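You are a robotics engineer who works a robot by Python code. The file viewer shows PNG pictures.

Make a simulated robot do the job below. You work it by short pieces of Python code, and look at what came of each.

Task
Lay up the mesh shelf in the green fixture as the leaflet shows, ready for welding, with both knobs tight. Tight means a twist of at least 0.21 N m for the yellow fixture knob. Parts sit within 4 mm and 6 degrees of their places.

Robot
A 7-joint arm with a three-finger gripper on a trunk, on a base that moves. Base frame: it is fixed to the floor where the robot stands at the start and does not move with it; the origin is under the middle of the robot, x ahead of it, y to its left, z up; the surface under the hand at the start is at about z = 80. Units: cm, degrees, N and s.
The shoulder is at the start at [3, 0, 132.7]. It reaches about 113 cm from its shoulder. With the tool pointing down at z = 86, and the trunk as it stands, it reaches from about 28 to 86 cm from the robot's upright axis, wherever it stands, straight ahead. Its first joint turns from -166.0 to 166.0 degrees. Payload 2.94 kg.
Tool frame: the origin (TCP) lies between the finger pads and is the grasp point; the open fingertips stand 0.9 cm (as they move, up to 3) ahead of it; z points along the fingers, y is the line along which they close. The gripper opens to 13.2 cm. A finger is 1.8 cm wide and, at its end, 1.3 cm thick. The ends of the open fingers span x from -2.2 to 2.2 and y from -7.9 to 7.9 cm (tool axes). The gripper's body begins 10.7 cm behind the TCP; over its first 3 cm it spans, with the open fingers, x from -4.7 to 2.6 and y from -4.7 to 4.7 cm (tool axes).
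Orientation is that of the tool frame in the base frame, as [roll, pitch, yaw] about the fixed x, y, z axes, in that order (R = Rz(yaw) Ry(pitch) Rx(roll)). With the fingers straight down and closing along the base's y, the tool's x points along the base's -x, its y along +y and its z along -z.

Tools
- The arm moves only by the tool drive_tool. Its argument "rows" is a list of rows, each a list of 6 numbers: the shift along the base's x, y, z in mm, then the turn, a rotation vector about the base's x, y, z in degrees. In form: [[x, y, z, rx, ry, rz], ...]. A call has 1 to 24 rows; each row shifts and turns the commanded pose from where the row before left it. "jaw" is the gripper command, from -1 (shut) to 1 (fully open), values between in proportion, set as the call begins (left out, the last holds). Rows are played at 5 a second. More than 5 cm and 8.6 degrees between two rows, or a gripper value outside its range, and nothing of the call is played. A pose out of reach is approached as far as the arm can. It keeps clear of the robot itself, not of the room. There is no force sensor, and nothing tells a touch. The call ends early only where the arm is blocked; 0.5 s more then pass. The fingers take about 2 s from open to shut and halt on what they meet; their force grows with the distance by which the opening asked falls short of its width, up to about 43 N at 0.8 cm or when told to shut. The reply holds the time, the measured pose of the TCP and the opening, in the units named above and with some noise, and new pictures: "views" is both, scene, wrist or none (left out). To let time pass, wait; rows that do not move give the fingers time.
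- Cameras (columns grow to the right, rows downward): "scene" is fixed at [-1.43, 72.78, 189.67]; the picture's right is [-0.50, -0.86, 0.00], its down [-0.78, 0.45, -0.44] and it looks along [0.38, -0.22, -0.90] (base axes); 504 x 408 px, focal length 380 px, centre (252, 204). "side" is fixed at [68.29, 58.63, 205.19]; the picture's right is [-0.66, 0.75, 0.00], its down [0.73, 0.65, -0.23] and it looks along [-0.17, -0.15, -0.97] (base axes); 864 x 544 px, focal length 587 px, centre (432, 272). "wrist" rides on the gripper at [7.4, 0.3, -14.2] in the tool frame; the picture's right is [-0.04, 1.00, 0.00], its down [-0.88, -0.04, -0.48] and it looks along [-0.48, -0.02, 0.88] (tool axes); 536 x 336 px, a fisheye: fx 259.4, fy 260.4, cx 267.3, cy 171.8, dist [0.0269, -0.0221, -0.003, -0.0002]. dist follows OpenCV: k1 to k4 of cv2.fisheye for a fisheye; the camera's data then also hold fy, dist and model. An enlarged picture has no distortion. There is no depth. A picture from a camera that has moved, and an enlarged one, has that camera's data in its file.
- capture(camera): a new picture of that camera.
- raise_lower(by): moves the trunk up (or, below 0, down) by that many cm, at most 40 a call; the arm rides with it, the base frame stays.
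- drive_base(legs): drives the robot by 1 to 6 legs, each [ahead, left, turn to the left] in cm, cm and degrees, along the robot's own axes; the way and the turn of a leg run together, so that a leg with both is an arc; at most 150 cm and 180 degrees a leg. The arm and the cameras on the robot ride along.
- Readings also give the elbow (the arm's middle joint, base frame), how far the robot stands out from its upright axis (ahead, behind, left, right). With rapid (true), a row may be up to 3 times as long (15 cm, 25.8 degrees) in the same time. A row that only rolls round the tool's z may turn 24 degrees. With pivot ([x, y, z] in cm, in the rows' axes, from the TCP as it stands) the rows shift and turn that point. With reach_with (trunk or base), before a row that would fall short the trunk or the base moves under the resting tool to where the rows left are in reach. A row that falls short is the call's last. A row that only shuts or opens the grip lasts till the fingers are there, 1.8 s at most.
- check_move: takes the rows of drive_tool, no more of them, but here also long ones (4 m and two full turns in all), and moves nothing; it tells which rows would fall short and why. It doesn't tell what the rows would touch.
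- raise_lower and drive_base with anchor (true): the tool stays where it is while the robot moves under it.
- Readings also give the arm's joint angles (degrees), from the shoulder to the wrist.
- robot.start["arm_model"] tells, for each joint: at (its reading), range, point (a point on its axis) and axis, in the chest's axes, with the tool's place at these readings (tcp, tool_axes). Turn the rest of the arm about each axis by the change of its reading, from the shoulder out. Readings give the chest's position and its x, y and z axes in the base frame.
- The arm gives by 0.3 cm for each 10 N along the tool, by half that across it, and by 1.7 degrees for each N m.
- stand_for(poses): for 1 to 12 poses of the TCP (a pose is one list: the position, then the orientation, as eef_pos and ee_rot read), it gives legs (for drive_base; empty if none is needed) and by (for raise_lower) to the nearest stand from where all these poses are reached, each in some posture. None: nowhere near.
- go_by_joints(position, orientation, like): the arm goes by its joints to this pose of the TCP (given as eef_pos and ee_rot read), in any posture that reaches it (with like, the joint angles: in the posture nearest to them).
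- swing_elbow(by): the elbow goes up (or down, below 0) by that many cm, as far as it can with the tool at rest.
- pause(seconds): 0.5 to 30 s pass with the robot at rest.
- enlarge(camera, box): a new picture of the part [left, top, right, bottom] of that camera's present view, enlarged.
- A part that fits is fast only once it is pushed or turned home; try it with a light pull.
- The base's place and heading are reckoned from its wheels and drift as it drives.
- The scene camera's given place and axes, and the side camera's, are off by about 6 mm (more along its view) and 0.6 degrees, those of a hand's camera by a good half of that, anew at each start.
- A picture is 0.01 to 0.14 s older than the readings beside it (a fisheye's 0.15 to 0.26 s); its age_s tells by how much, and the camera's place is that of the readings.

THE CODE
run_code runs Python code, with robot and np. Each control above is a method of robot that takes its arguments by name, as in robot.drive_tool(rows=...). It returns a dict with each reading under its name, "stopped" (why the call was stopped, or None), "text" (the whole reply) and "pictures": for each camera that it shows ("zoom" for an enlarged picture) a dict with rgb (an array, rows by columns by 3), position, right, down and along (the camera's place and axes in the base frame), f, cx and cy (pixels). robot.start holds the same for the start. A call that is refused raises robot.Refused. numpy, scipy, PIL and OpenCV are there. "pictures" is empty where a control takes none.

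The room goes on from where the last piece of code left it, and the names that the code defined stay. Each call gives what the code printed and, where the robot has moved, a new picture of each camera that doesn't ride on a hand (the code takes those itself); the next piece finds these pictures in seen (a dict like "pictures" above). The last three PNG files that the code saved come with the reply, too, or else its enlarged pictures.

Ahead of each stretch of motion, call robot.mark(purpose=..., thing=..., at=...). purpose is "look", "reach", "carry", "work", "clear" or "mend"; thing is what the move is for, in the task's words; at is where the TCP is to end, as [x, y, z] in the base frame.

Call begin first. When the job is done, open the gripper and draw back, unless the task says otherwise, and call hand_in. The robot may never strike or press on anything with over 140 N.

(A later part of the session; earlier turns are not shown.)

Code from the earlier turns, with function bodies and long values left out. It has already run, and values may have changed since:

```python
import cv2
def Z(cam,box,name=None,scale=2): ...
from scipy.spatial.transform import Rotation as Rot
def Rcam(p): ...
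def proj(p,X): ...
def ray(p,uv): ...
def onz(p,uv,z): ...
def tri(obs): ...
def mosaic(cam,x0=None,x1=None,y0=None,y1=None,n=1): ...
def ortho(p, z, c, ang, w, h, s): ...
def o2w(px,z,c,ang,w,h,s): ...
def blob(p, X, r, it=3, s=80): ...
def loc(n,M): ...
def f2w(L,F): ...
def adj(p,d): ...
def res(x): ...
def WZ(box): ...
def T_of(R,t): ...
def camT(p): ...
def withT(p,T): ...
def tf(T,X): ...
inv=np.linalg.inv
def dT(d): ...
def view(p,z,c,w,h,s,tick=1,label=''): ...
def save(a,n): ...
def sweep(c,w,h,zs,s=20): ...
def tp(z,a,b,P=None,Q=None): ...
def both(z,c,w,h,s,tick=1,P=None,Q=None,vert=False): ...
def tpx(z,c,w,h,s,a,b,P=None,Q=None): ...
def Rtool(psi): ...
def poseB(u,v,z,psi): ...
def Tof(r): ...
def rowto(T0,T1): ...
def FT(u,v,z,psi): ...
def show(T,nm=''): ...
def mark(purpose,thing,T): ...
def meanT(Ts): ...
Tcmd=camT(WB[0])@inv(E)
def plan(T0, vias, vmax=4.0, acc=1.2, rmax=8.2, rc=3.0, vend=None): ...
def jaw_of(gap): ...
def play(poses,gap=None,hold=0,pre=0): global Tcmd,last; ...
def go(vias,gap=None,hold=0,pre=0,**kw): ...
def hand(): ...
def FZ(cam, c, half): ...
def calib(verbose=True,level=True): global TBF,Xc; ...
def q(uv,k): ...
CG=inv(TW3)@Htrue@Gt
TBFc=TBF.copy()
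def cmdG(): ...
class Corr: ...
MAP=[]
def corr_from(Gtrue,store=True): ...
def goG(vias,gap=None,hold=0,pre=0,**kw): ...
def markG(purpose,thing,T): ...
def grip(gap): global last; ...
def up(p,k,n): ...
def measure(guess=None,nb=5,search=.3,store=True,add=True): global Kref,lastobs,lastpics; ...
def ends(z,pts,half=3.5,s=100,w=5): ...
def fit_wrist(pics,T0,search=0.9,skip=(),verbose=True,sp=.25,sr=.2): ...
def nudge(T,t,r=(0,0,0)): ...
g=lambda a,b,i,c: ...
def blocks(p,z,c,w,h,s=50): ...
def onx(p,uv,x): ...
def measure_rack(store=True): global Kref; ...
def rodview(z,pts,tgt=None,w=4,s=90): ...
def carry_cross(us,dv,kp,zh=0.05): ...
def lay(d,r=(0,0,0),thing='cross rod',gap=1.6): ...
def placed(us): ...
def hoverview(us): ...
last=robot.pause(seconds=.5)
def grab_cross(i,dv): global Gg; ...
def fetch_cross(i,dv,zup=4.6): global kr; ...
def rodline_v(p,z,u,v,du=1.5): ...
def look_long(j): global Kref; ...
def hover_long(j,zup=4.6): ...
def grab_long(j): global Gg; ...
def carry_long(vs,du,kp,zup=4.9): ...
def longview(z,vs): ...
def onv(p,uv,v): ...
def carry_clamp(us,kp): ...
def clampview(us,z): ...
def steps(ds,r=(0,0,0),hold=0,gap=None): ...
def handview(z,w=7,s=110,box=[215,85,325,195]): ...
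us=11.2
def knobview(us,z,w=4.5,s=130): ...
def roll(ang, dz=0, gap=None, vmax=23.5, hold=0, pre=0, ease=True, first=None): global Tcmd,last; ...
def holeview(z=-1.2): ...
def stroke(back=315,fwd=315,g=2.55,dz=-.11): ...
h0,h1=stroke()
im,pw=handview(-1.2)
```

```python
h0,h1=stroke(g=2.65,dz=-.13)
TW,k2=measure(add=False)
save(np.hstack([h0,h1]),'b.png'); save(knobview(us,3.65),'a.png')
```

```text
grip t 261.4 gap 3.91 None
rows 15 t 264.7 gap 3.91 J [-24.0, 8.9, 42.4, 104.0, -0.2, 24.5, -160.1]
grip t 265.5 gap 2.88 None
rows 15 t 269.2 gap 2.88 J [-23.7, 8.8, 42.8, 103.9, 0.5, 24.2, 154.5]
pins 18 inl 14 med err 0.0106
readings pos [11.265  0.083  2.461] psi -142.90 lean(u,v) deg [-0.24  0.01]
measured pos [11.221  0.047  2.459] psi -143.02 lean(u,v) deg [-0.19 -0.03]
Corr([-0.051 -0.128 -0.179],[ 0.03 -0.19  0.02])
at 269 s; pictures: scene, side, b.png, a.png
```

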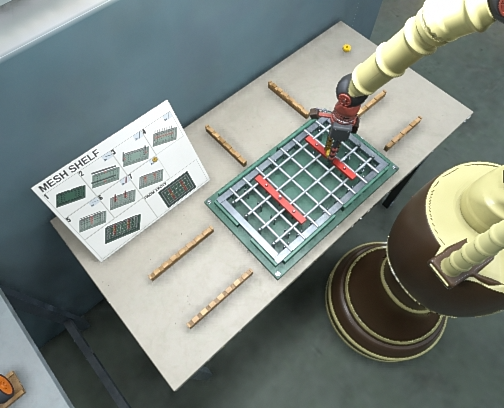

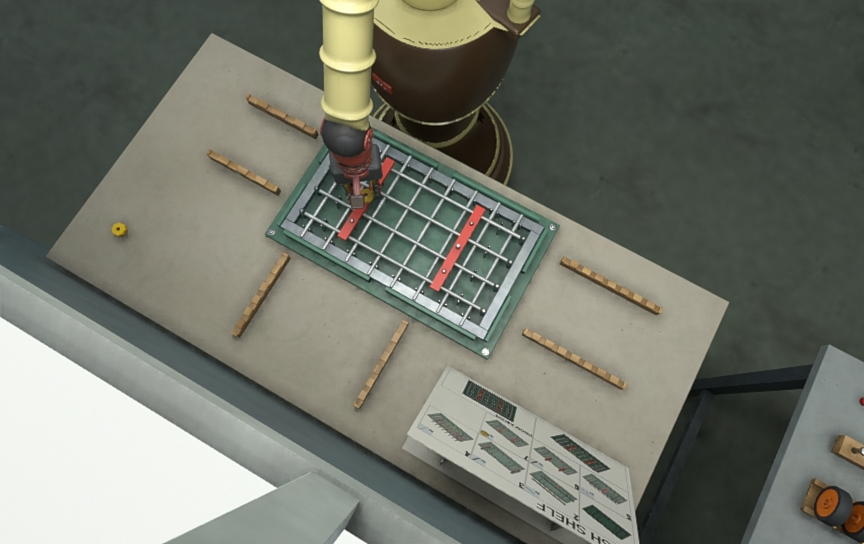

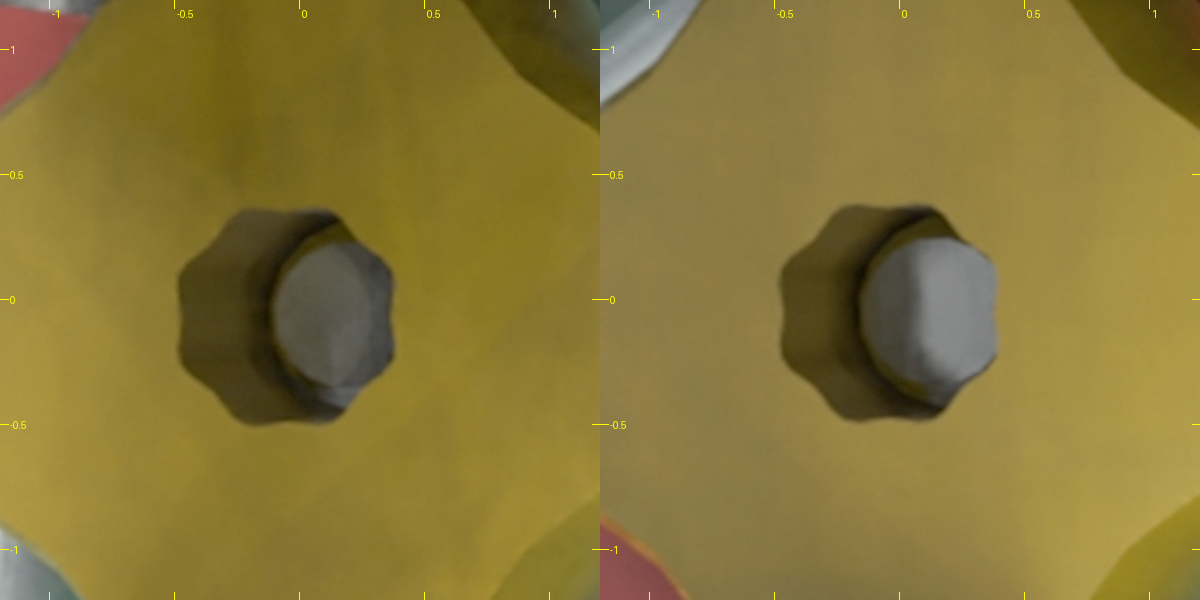

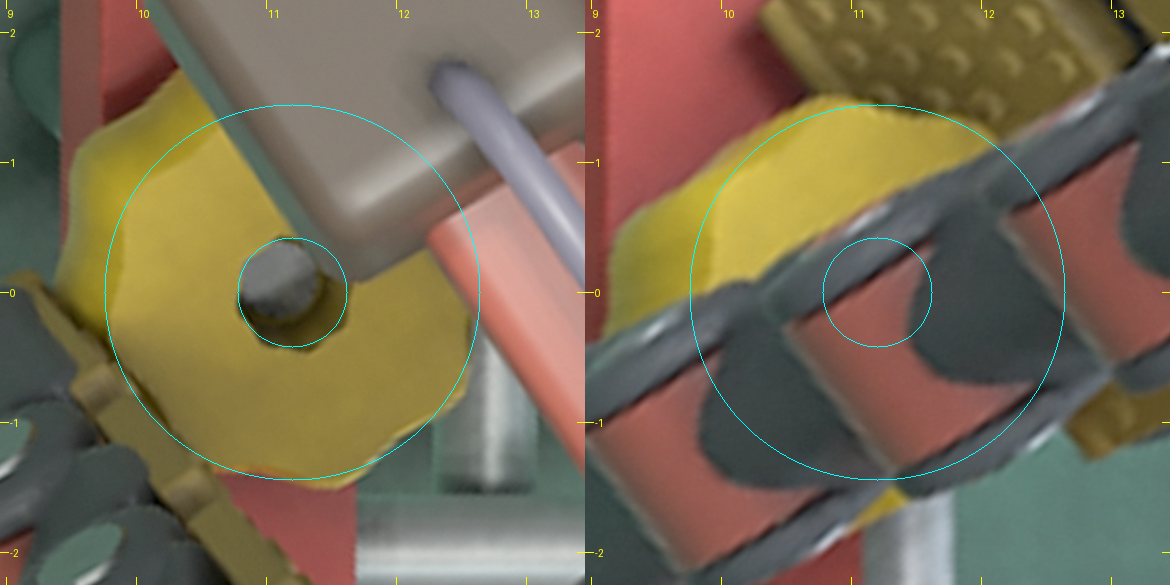

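```python
def twist_state(tag=''):
    TW,k=measure(add=False,store=False)
    print(tag,'wind-up deg',round(-k.r[2],2),'gap',last['finger_gap']); return k
grip(3.9); roll(-315); grip(2.62)
roll(135,dz=-.05,hold=2); twist_state('135')
im,pw=handview(-1.2); save(np.hstack([cv2.resize(im,(600,600)),holeview()]),'a.png')
```

```text
grip t 270.1 gap 3.91 None
rows 15 t 273.5 gap 3.91 J [-23.8, 8.9, 42.7, 103.8, 0.2, 24.5, -160.6]
grip t 274.5 gap 2.88 None
rows 8 t 276.6 gap 2.83 J [-23.8, 8.7, 42.9, 104.0, 0.6, 23.8, -25.6]
pins 21 inl 20 med err 0.0156
readings pos [11.409  0.032  2.349] psi 37.09 lean(u,v) deg [-0.42  0.24]
measured pos [11.137  0.01   2.341] psi 37.28 lean(u,v) deg [-0.21  0.24]
Corr([ 0.033 -0.09  -0.111],[-0.24 -0.21 -0.28])
135 wind-up deg 0.28 gap 2.83
at 277 s; pictures: scene, side, a.png
```

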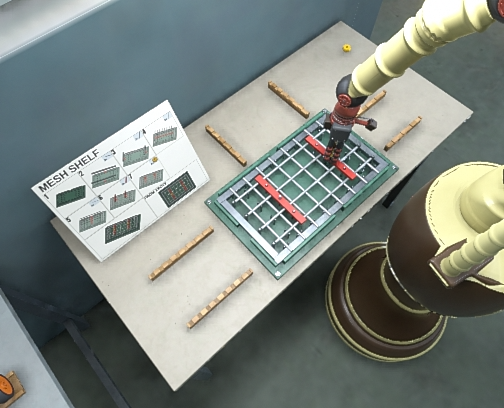

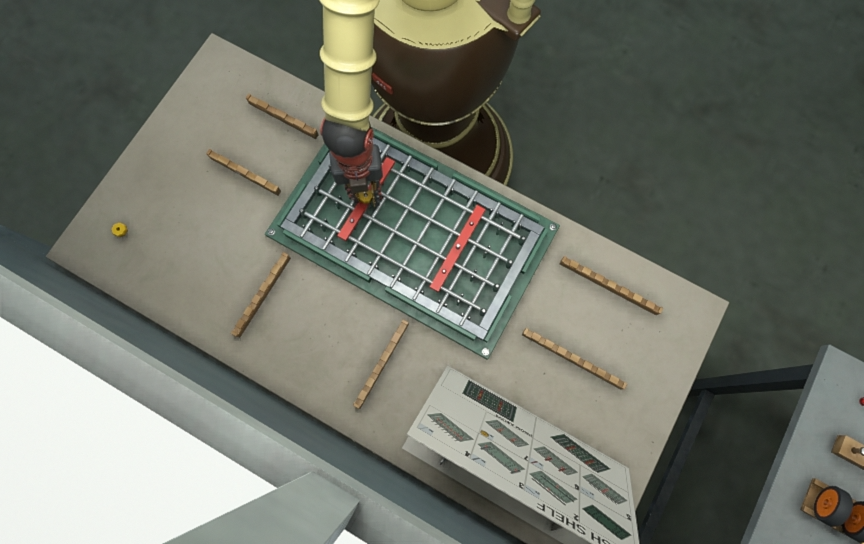

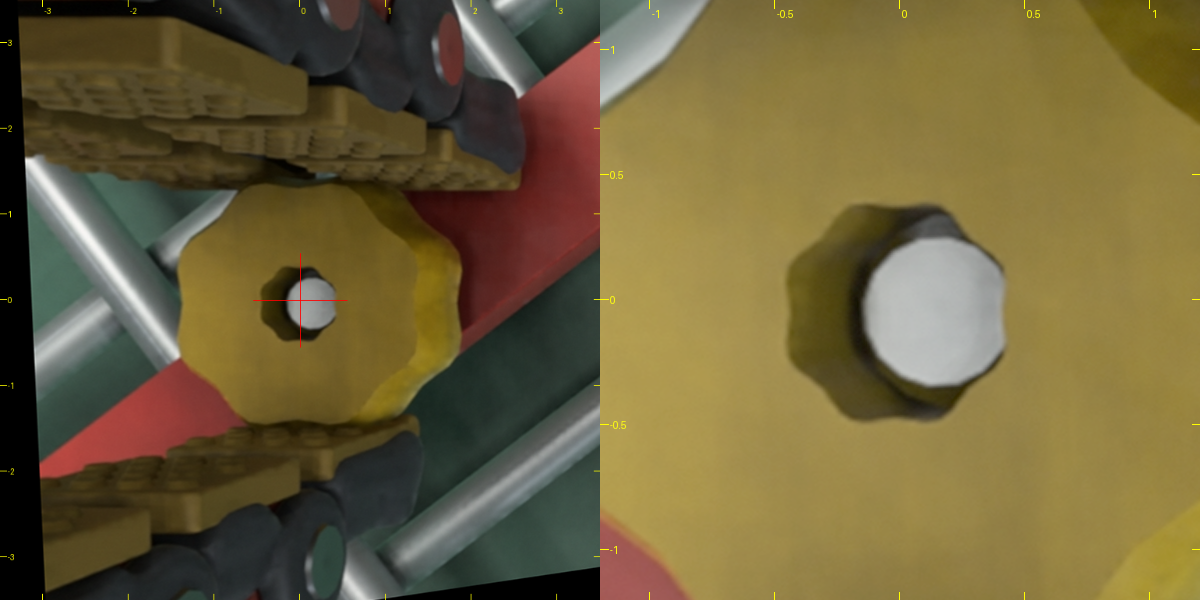

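```python
roll(50,dz=-.02,hold=2); twist_state('185')
im,pw=handview(-1.2); save(np.hstack([cv2.resize(im,(600,600)),holeview()]),'a.png')
```

```text
rows 4 t 277.9 gap 2.88 J [-23.9, 8.8, 42.9, 103.9, 0.0, 23.9, 24.9]
pins 17 inl 15 med err 0.01
readings pos [11.023 -0.152  2.33 ] psi -12.56 lean(u,v) deg [-0.02  0.25]
measured pos [11.151  0.054  2.317] psi -12.43 lean(u,v) deg [0.05 0.37]
Corr([ 0.019 -0.135 -0.107],[-0.37  0.05 -0.57])
185 wind-up deg 0.57 gap 2.88
at 278 s; pictures: scene, side, a.png
```

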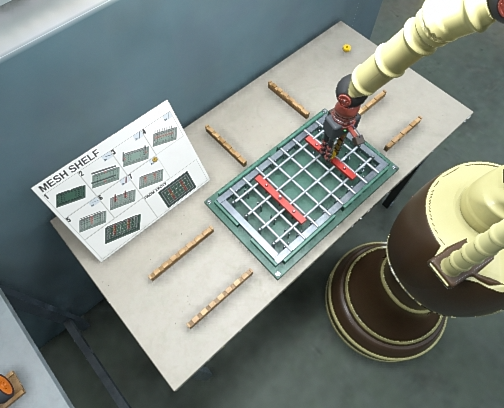

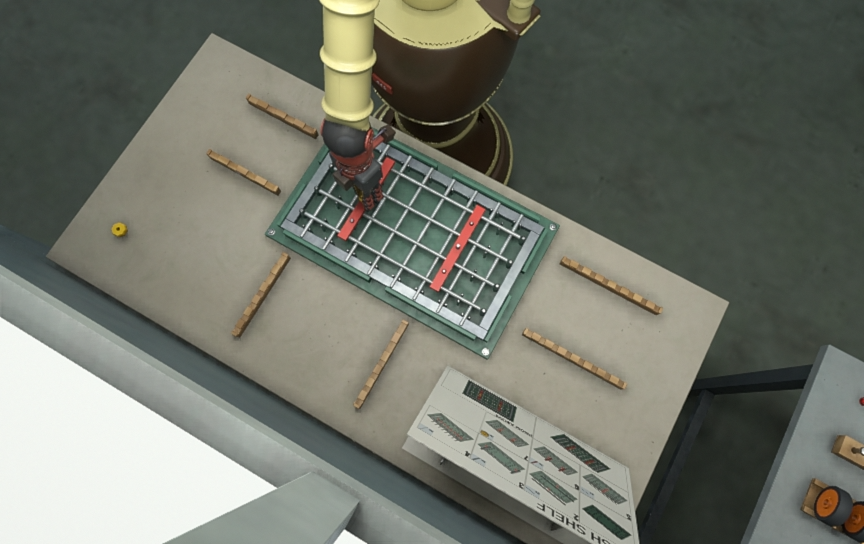

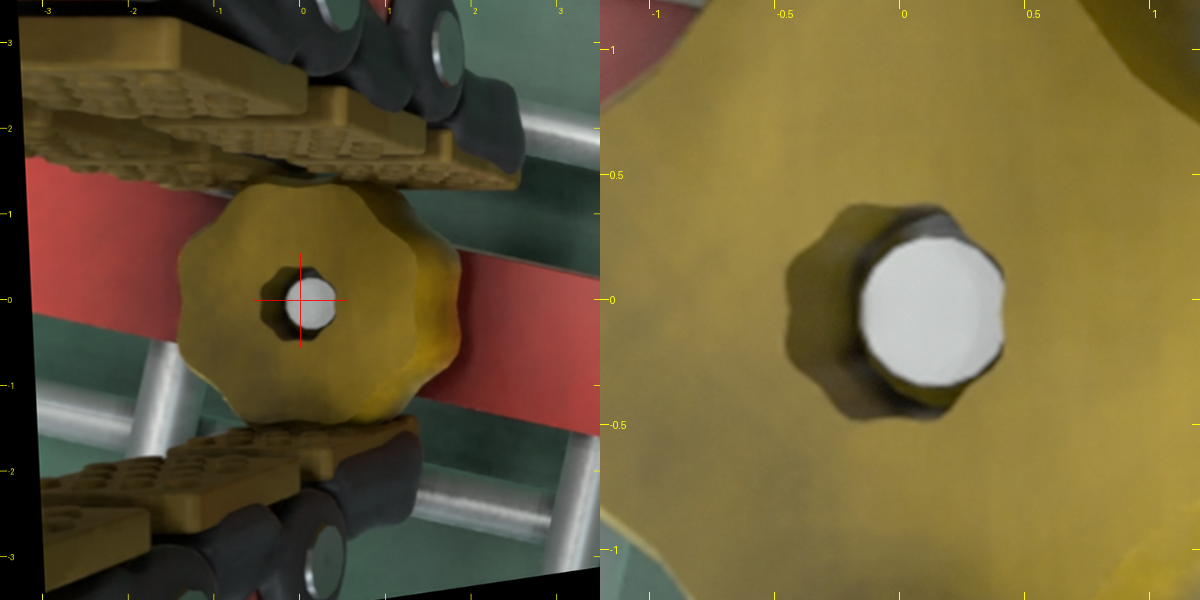

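```python
roll(45,dz=-.02,hold=2); twist_state('230')
im,pw=handview(-1.2); save(np.hstack([cv2.resize(im,(600,600)),holeview()]),'a.png')
```

```text
rows 4 t 279.2 gap 2.88 J [-23.9, 8.8, 42.8, 104.0, -0.2, 23.9, 70.2]
pins 19 inl 18 med err 0.0117
readings pos [11.124  0.087  2.517] psi -57.68 lean(u,v) deg [0.26 0.43]
measured pos [11.203  0.072  2.293] psi -57.69 lean(u,v) deg [0.13 0.34]
Corr([-0.033 -0.152 -0.103],[-0.34  0.13 -0.31])
230 wind-up deg 0.31 gap 2.88
at 279 s; pictures: scene, side, a.png
```

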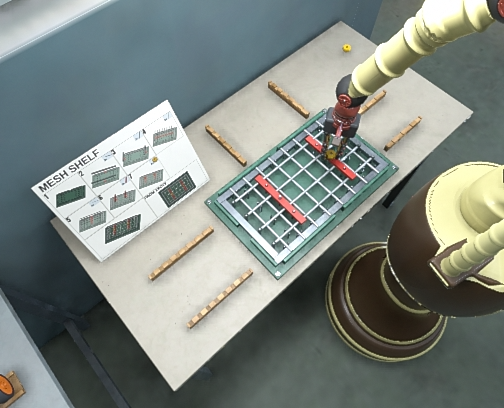

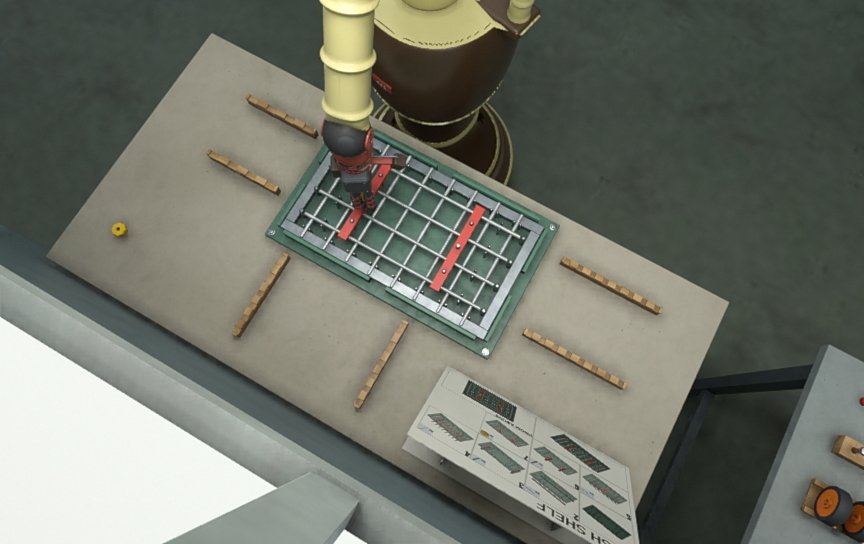

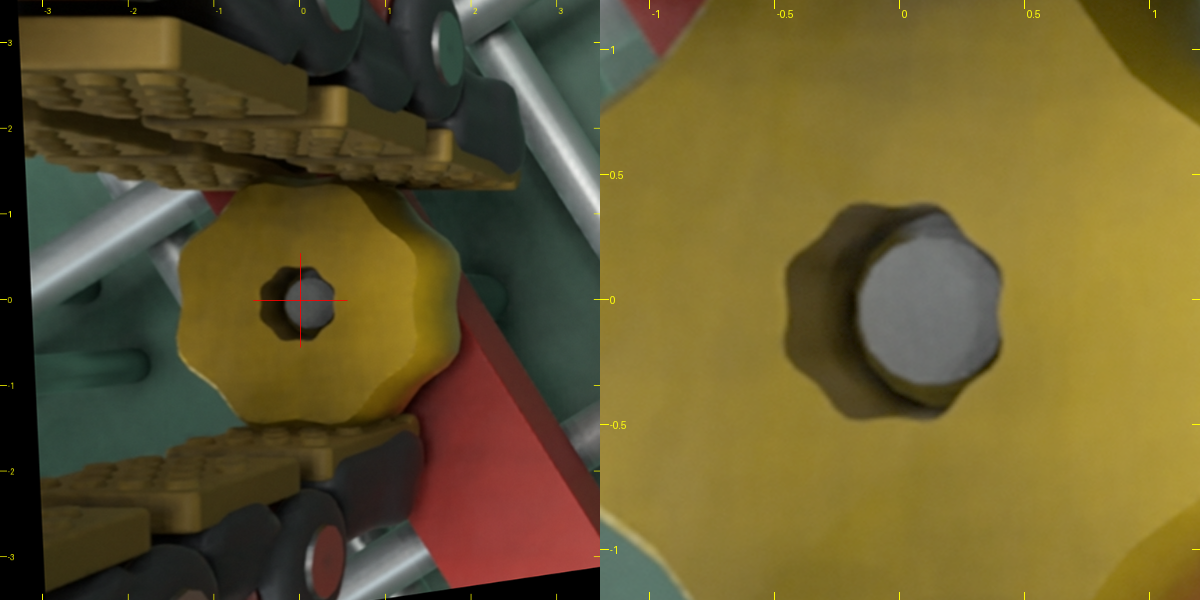

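```python
c1=FZ('scene',[us,0,2.6],3.5); up(c1,2.2,'b.png'); save(knobview(us,3.56),'a.png')
pw=WZ([235,85,305,175]); a=pw['rgb'].astype(np.float32); save(cv2.resize((255*(a/255)**.7).astype(np.uint8),None,fx=1.7,fy=1.7),'c.png')
```

```text
at 279 s; pictures: b.png, a.png, c.png
```

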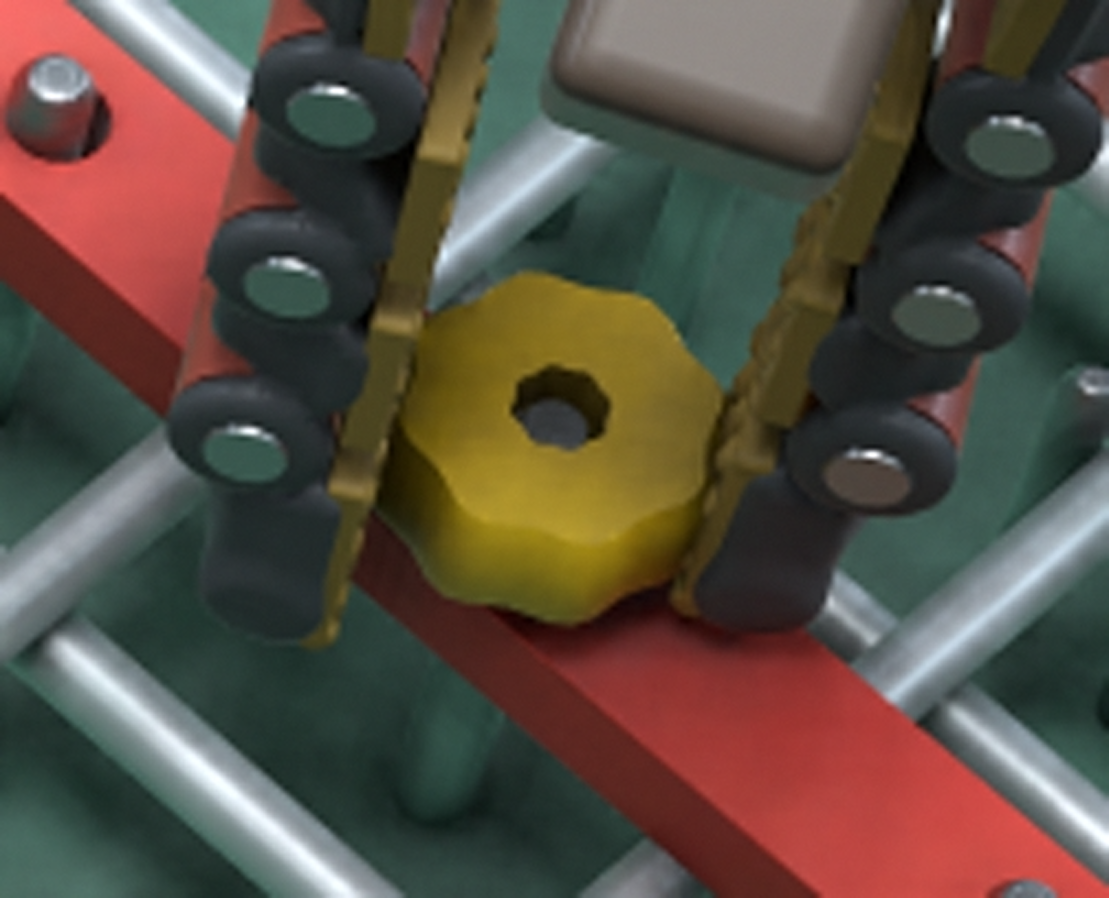

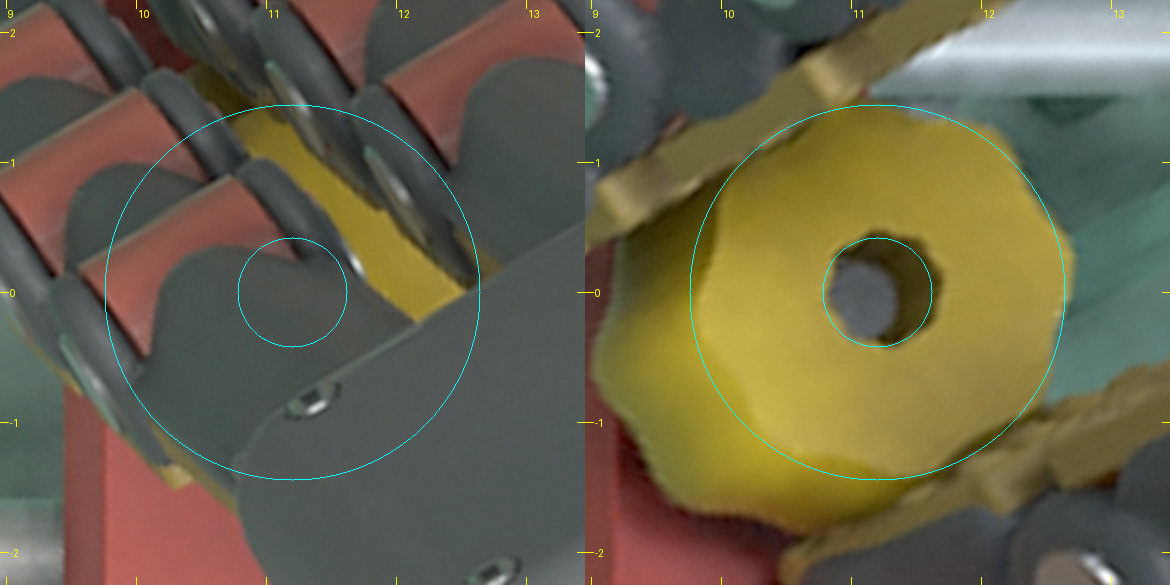

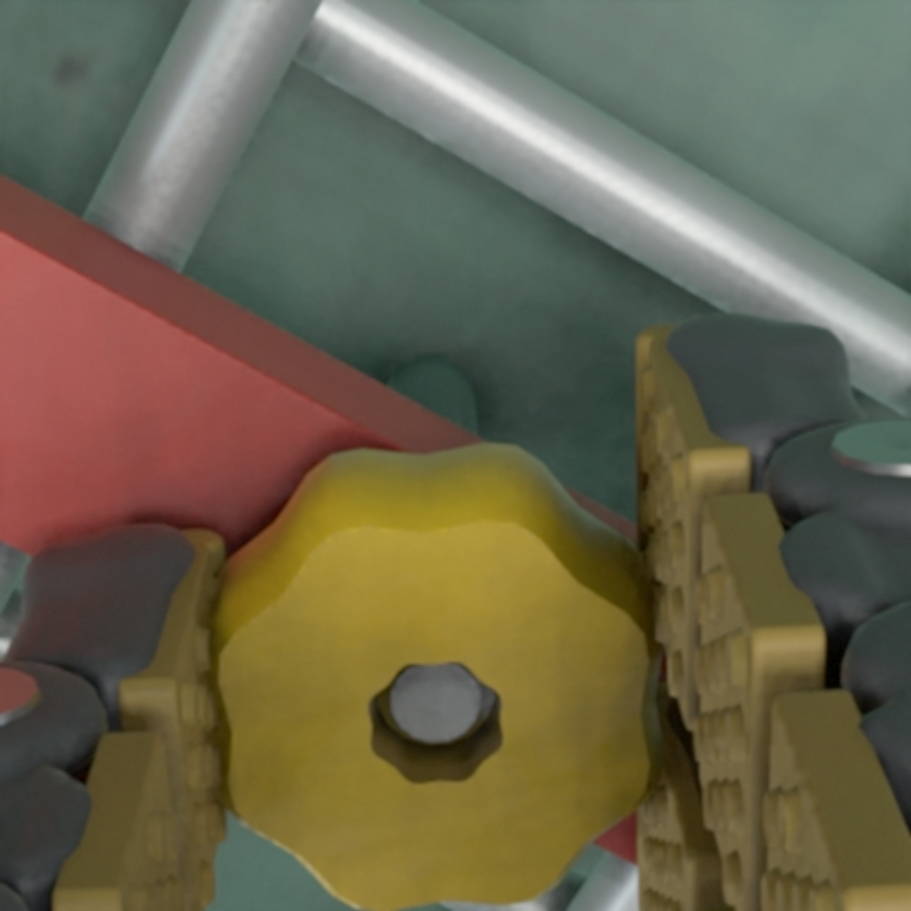

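```python
roll(70,dz=-.03,hold=2); twist_state('300')
im,pw=handview(-1.2); save(np.hstack([cv2.resize(im,(600,600)),holeview()]),'a.png')
```

```text
rows 5 t 280.7 gap 2.88 J [-24.0, 9.1, 42.7, 103.8, -0.4, 24.2, 140.6]
pins 22 inl 20 med err 0.0108
readings pos [11.008 -0.023  2.144] psi -127.74 lean(u,v) deg [ 0.31 -0.09]
measured pos [11.242  0.009  2.306] psi -127.62 lean(u,v) deg [ 0.2  -0.01]
Corr([-0.072 -0.089 -0.146],[ 0.01  0.2  -0.38])
300 wind-up deg 0.38 gap 2.88
at 281 s; pictures: scene, side, a.png
```

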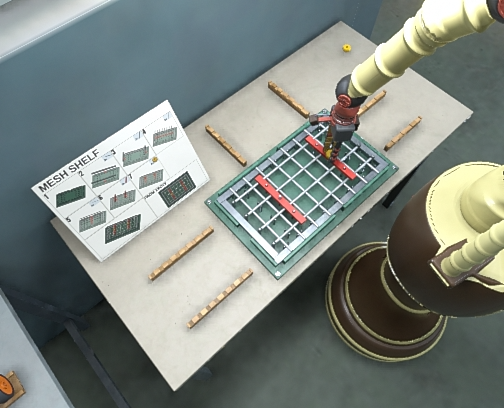

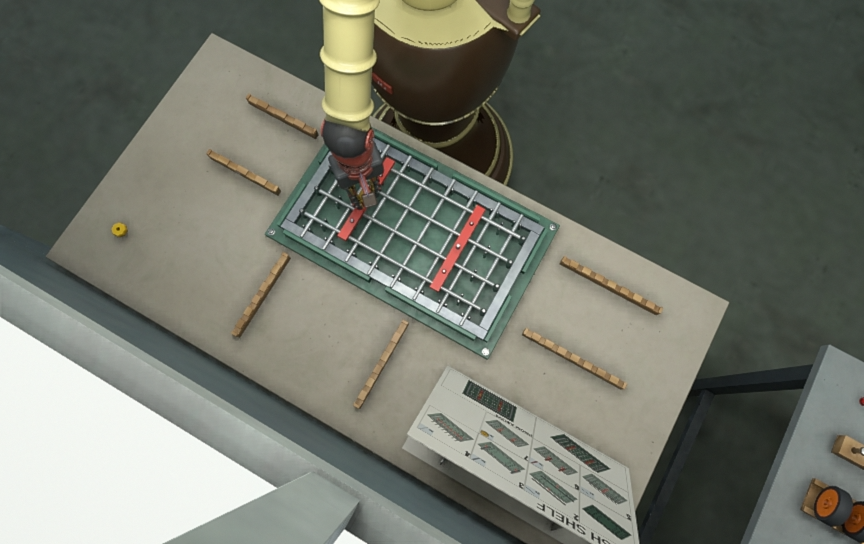

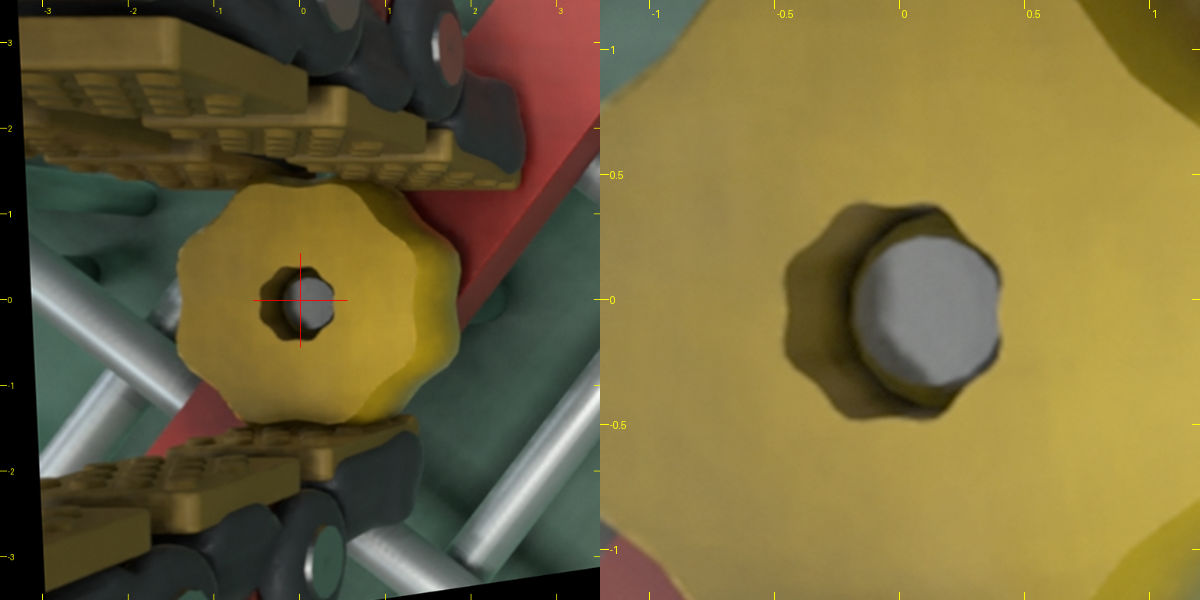

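```python
grip(3.9); roll(-270); grip(2.62)
roll(110,dz=-.02,hold=2); twist_state('1355')
im,pw=handview(-1.2); save(np.hstack([cv2.resize(im,(600,600)),holeview()]),'a.png')
```

```text
grip t 281.5 gap 3.91 None
rows 14 t 284.7 gap 3.91 J [-23.9, 9.2, 42.4, 104.1, -0.1, 24.1, -130.4]
grip t 285.4 gap 2.85 None
rows 7 t 287.3 gap 2.85 J [-23.8, 9.3, 42.3, 104.1, 0.6, 23.9, -20.9]
pins 20 inl 19 med err 0.0122
readings pos [11.389  0.267  2.337] psi 32.78 lean(u,v) deg [-0.44  0.25]
measured pos [11.146  0.005  2.275] psi 32.53 lean(u,v) deg [-0.45  0.25]
Corr([ 0.024 -0.085 -0.135],[-0.25 -0.45 -0.53])
1355 wind-up deg 0.53 gap 2.85
at 287 s; pictures: scene, side, a.png
```

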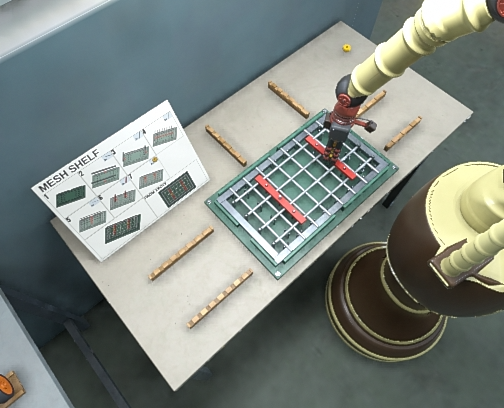

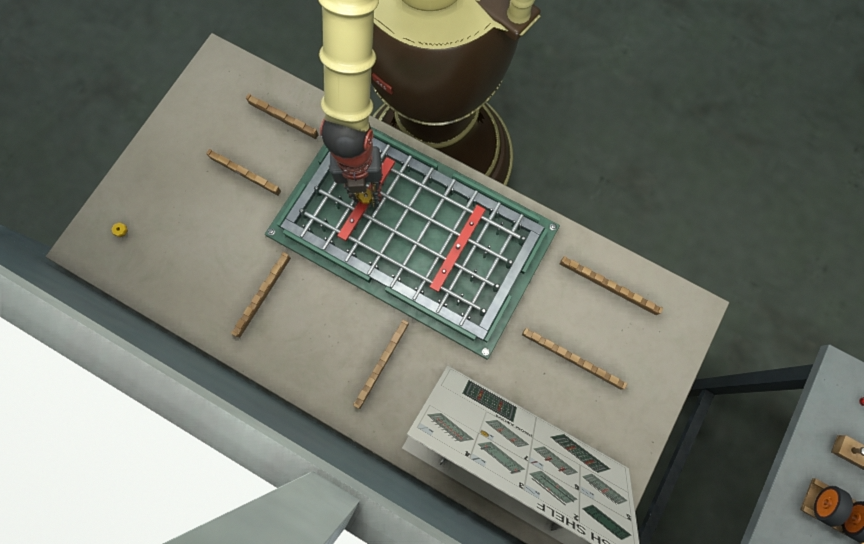

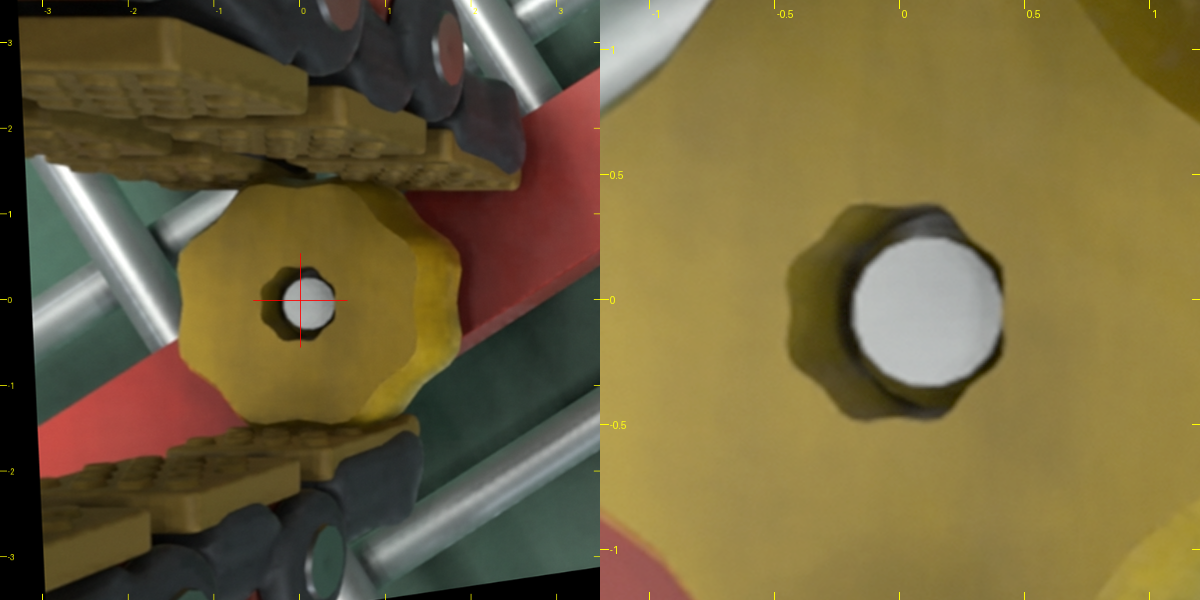

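```python
roll(70,dz=-.01,hold=2); twist_state('1425')
im,pw=handview(-1.2); save(np.hstack([cv2.resize(im,(600,600)),holeview()]),'a.png')
```

```text
rows 5 t 288.8 gap 2.85 J [-23.9, 9.3, 42.3, 104.1, -0.3, 24.0, 50.2]
pins 19 inl 16 med err 0.0088
readings pos [11.183 -0.046  2.167] psi -37.59 lean(u,v) deg [0.17 0.23]
measured pos [11.166  0.075  2.254] psi -37.61 lean(u,v) deg [0.3  0.15]
Corr([ 0.004 -0.155 -0.124],[-0.15  0.3  -0.39])
1425 wind-up deg 0.39 gap 2.85
at 289 s; pictures: scene, side, a.png
```

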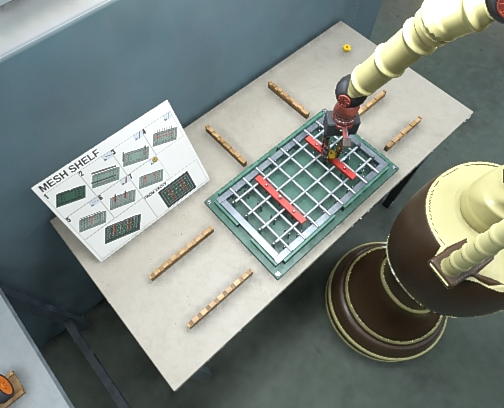

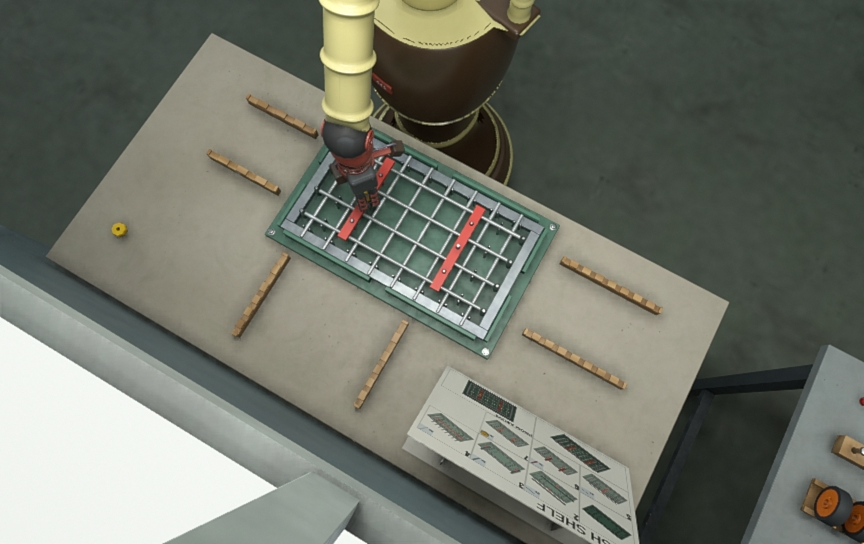

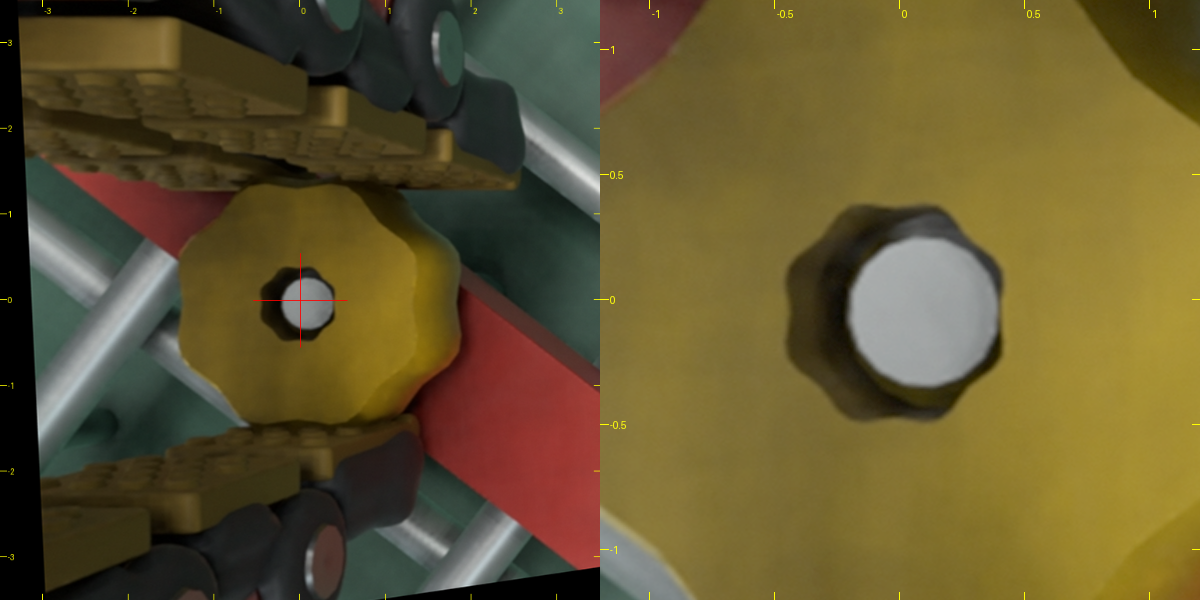

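```python
roll(105,dz=-.02,hold=2); twist_state('1530')
im,pw=handview(-1.2); save(np.hstack([cv2.resize(im,(600,600)),holeview()]),'a.png')
```

```text
rows 7 t 290.7 gap 2.9 J [-24.0, 9.2, 42.5, 104.0, -0.2, 24.0, 155.1]
pins 17 inl 13 med err 0.014
readings pos [11.02   0.015  2.204] psi -142.59 lean(u,v) deg [ 0.34 -0.07]
measured pos [11.207 -0.04   2.255] psi -142.43 lean(u,v) deg [0.02 0.06]
Corr([-0.037 -0.04  -0.145],[-0.06  0.02 -0.57])
1530 wind-up deg 0.57 gap 2.9
at 291 s; pictures: scene, side, a.png
```

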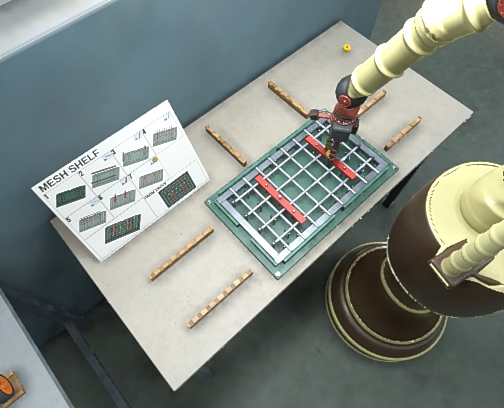

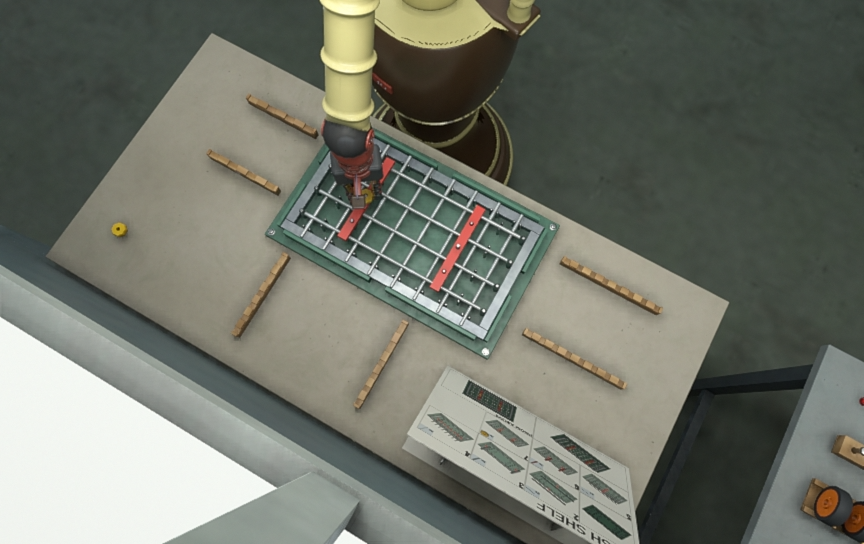

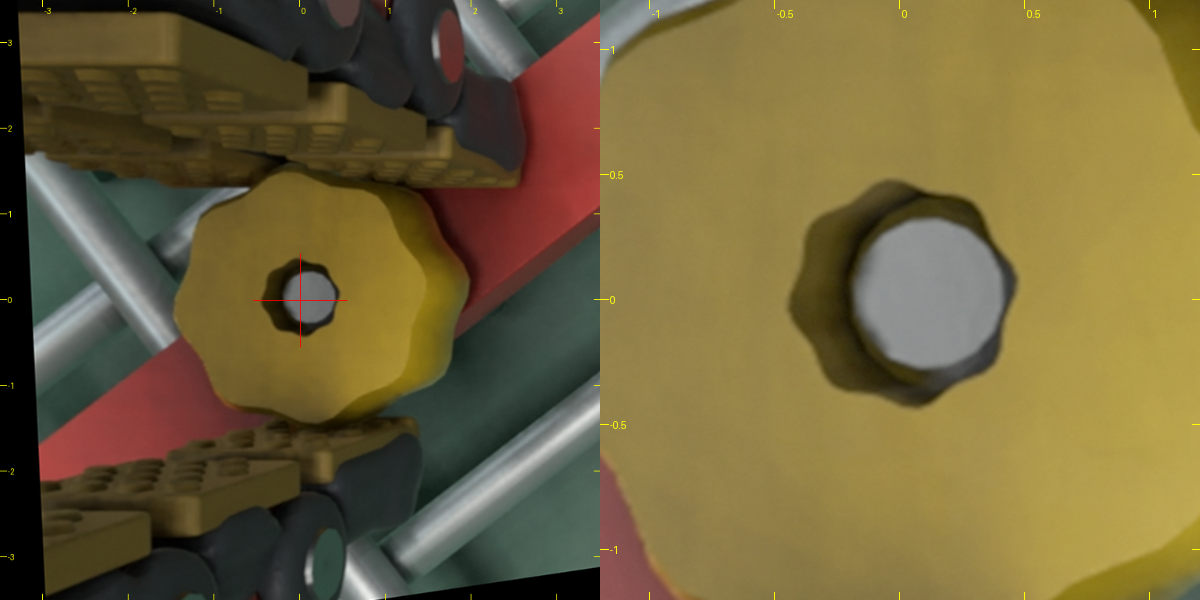

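```python
def knob_angle(z=-1.2):
    p=withT(WZ([248,118,292,162]),inv(CG)); s=250; im=ortho(p,z,(0,0),0,2.4,2.4,s).astype(np.float32)
    yl=cv2.GaussianBlur(im[...,0]+im[...,1]-2*im[...,2],(0,0),1.5)
    c=np.array([299.5,305.]); th=np.radians(np.arange(0,360,2)); rr=np.arange(.33,.56,.002)*s
    for it in range(4):
        X=(c[0]+np.cos(th)[:,None]*rr).astype(np.float32); Y=(c[1]-np.sin(th)[:,None]*rr).astype(np.float32)
        P=cv2.remap(yl,X,Y,cv2.INTER_LINEAR); g=np.gradient(P,axis=1); R=rr[g.argmax(1)]
        A=np.c_[np.ones_like(th),np.cos(th),np.sin(th),np.cos(8*th),np.sin(8*th)]; w=np.ones_like(th)
        for j in range(6):
            x=np.linalg.lstsq(A*w[:,None],R*w,rcond=None)[0]; w=1/np.sqrt(1+((R-A@x)/1.5)**2)
        c=c+[x[1],-x[2]]
    lob=np.degrees(np.arctan2(x[4],x[3]))/8
    return (lob-22.5+22.5)%45-22.5,((c[0]-299.5)/s,-(c[1]-299.5)/s),np.hypot(x[3],x[4])/s
a,c_,amp=knob_angle(); print(a,c_,amp)
```

```text
-14.773937159077882 (np.float64(0.010559184458115396), np.float64(0.024307456730422474)) 0.019695221434780856
at 291 s; pictures: 937_zoom.png
```

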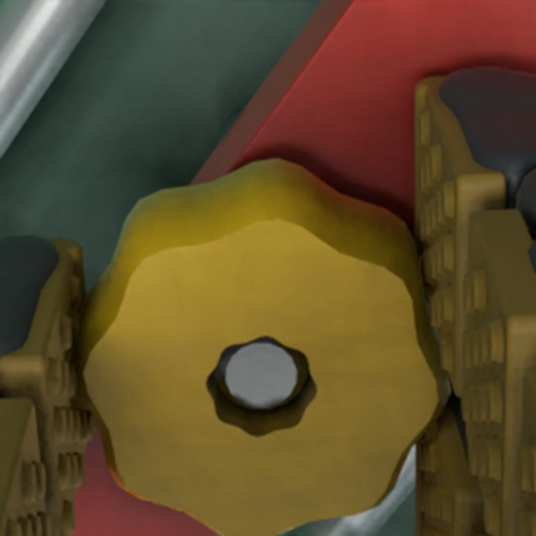

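```python
def kstate(tag):
    TW,k=measure(add=False,store=False); G=TW@CG; psi=np.degrees(np.arctan2(-G[1,1],-G[0,1])); a,c_,amp=knob_angle()
    print('==',tag,'wind-up %.2f'%-k.r[2],'knob in hand %.1f'%a,'knob abs (cw) %.1f'%(-psi+a),'gap',last['finger_gap'],'centre',np.round(c_,3))
grip(3.9); roll(-59.8); grip(2.2); kstate('gripped')
roll(10,vmax=3.5,hold=2,ease=False); kstate('+10')
im,pw=handview(-1.2); save(np.hstack([cv2.resize(im,(600,600)),holeview()]),'a.png')
```

```text
grip t 291.7 gap 3.98 None
rows 5 t 293.1 gap 3.98 J [-23.9, 9.3, 42.5, 103.9, -0.2, 24.2, 95.0]
grip t 294.6 gap 2.83 None
pins 19 inl 16 med err 0.0128
readings pos [11.263 -0.06   2.413] psi -82.38 lean(u,v) deg [-0.07  0.15]
measured pos [11.182  0.05   2.235] psi -82.99 lean(u,v) deg [0.09 0.06]
Corr([-0.012 -0.13  -0.125],[-0.06  0.09 -0.21])
== gripped wind-up 0.21 knob in hand -0.1 knob abs (cw) 82.9 gap 2.83 centre [-0.063 -0.054]
rows 3 t 295.8 gap 2.83 J [-24.0, 9.2, 42.5, 104.0, -0.2, 24.1, 104.6]
pins 18 inl 15 med err 0.0145
readings pos [11.033  0.095  2.174] psi -92.49 lean(u,v) deg [0.09 0.06]
measured pos [11.179  0.065  2.218] psi -92.21 lean(u,v) deg [ 0.21 -0.01]
Corr([-0.009 -0.145 -0.108],[ 0.01  0.21 -0.99])
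== +10 wind-up 0.99 knob in hand -0.4 knob abs (cw) 91.9 gap 2.83 centre [-0.063 -0.052]
at 296 s; pictures: scene, side, a.png
```

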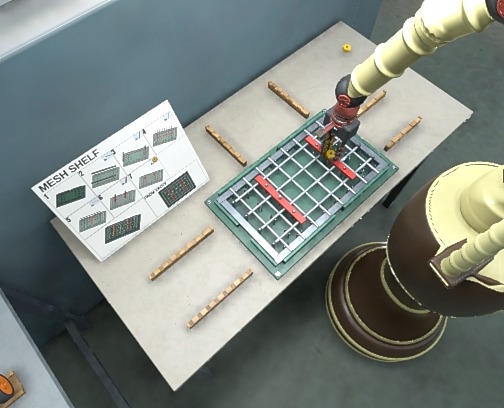

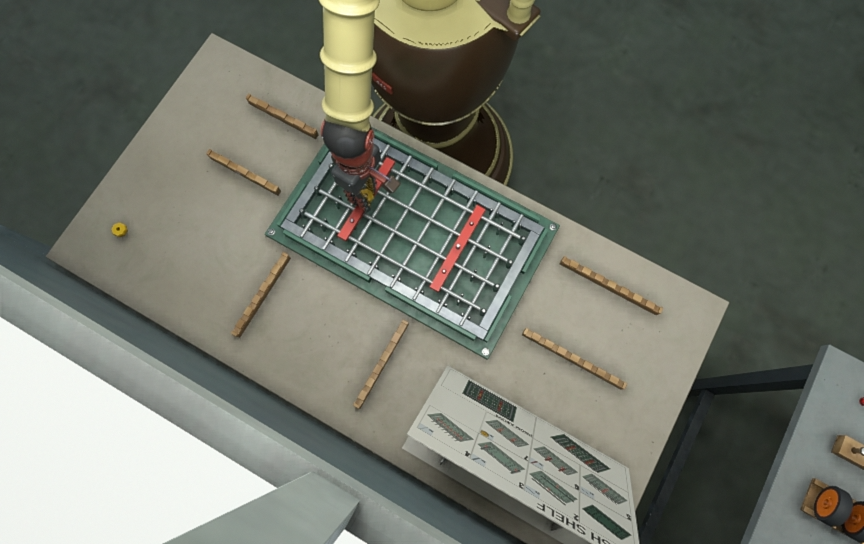

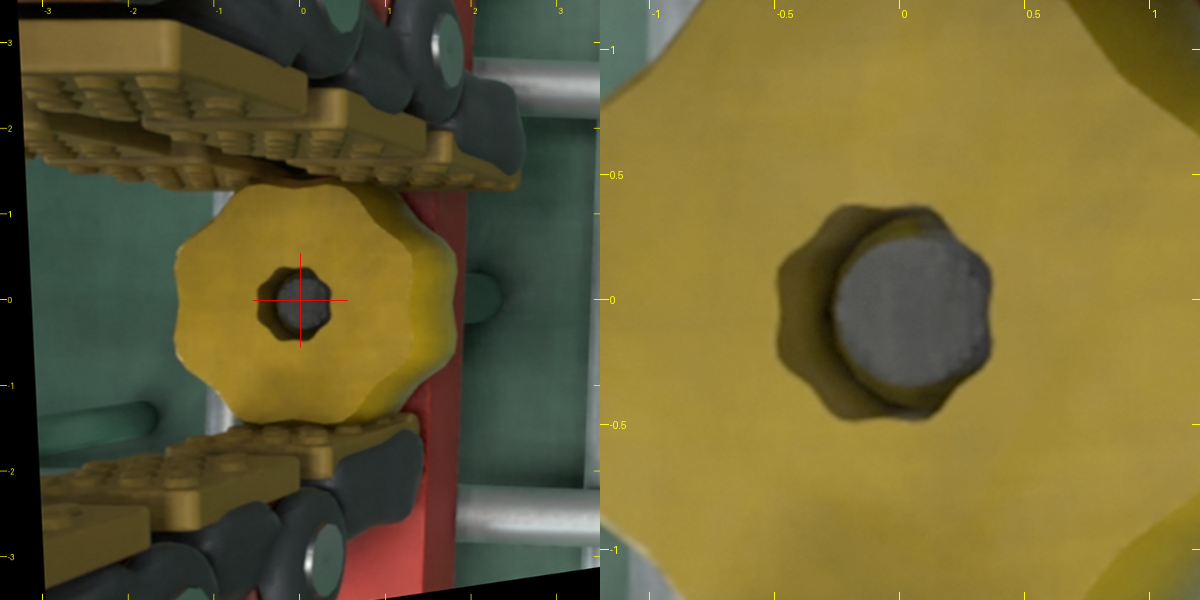

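```python
roll(12,vmax=4,hold=2,ease=False); kstate('+22')
im,pw=handview(-1.2); save(np.hstack([cv2.resize(im,(600,600)),holeview()]),'a.png')
```

```text
rows 3 t 296.8 gap 2.83 J [-23.9, 9.2, 42.5, 104.0, -0.1, 24.1, 116.4]
pins 18 inl 13 med err 0.0139
readings pos [11.208  0.171  2.175] psi -104.11 lean(u,v) deg [0.31 0.03]
measured pos [11.18   0.034  2.267] psi -104.08 lean(u,v) deg [-0.05  0.16]
Corr([-0.01  -0.114 -0.157],[-0.16 -0.05 -1.12])
== +22 wind-up 1.12 knob in hand -0.3 knob abs (cw) 103.8 gap 2.83 centre [-0.063 -0.052]
at 297 s; pictures: scene, side, a.png
```

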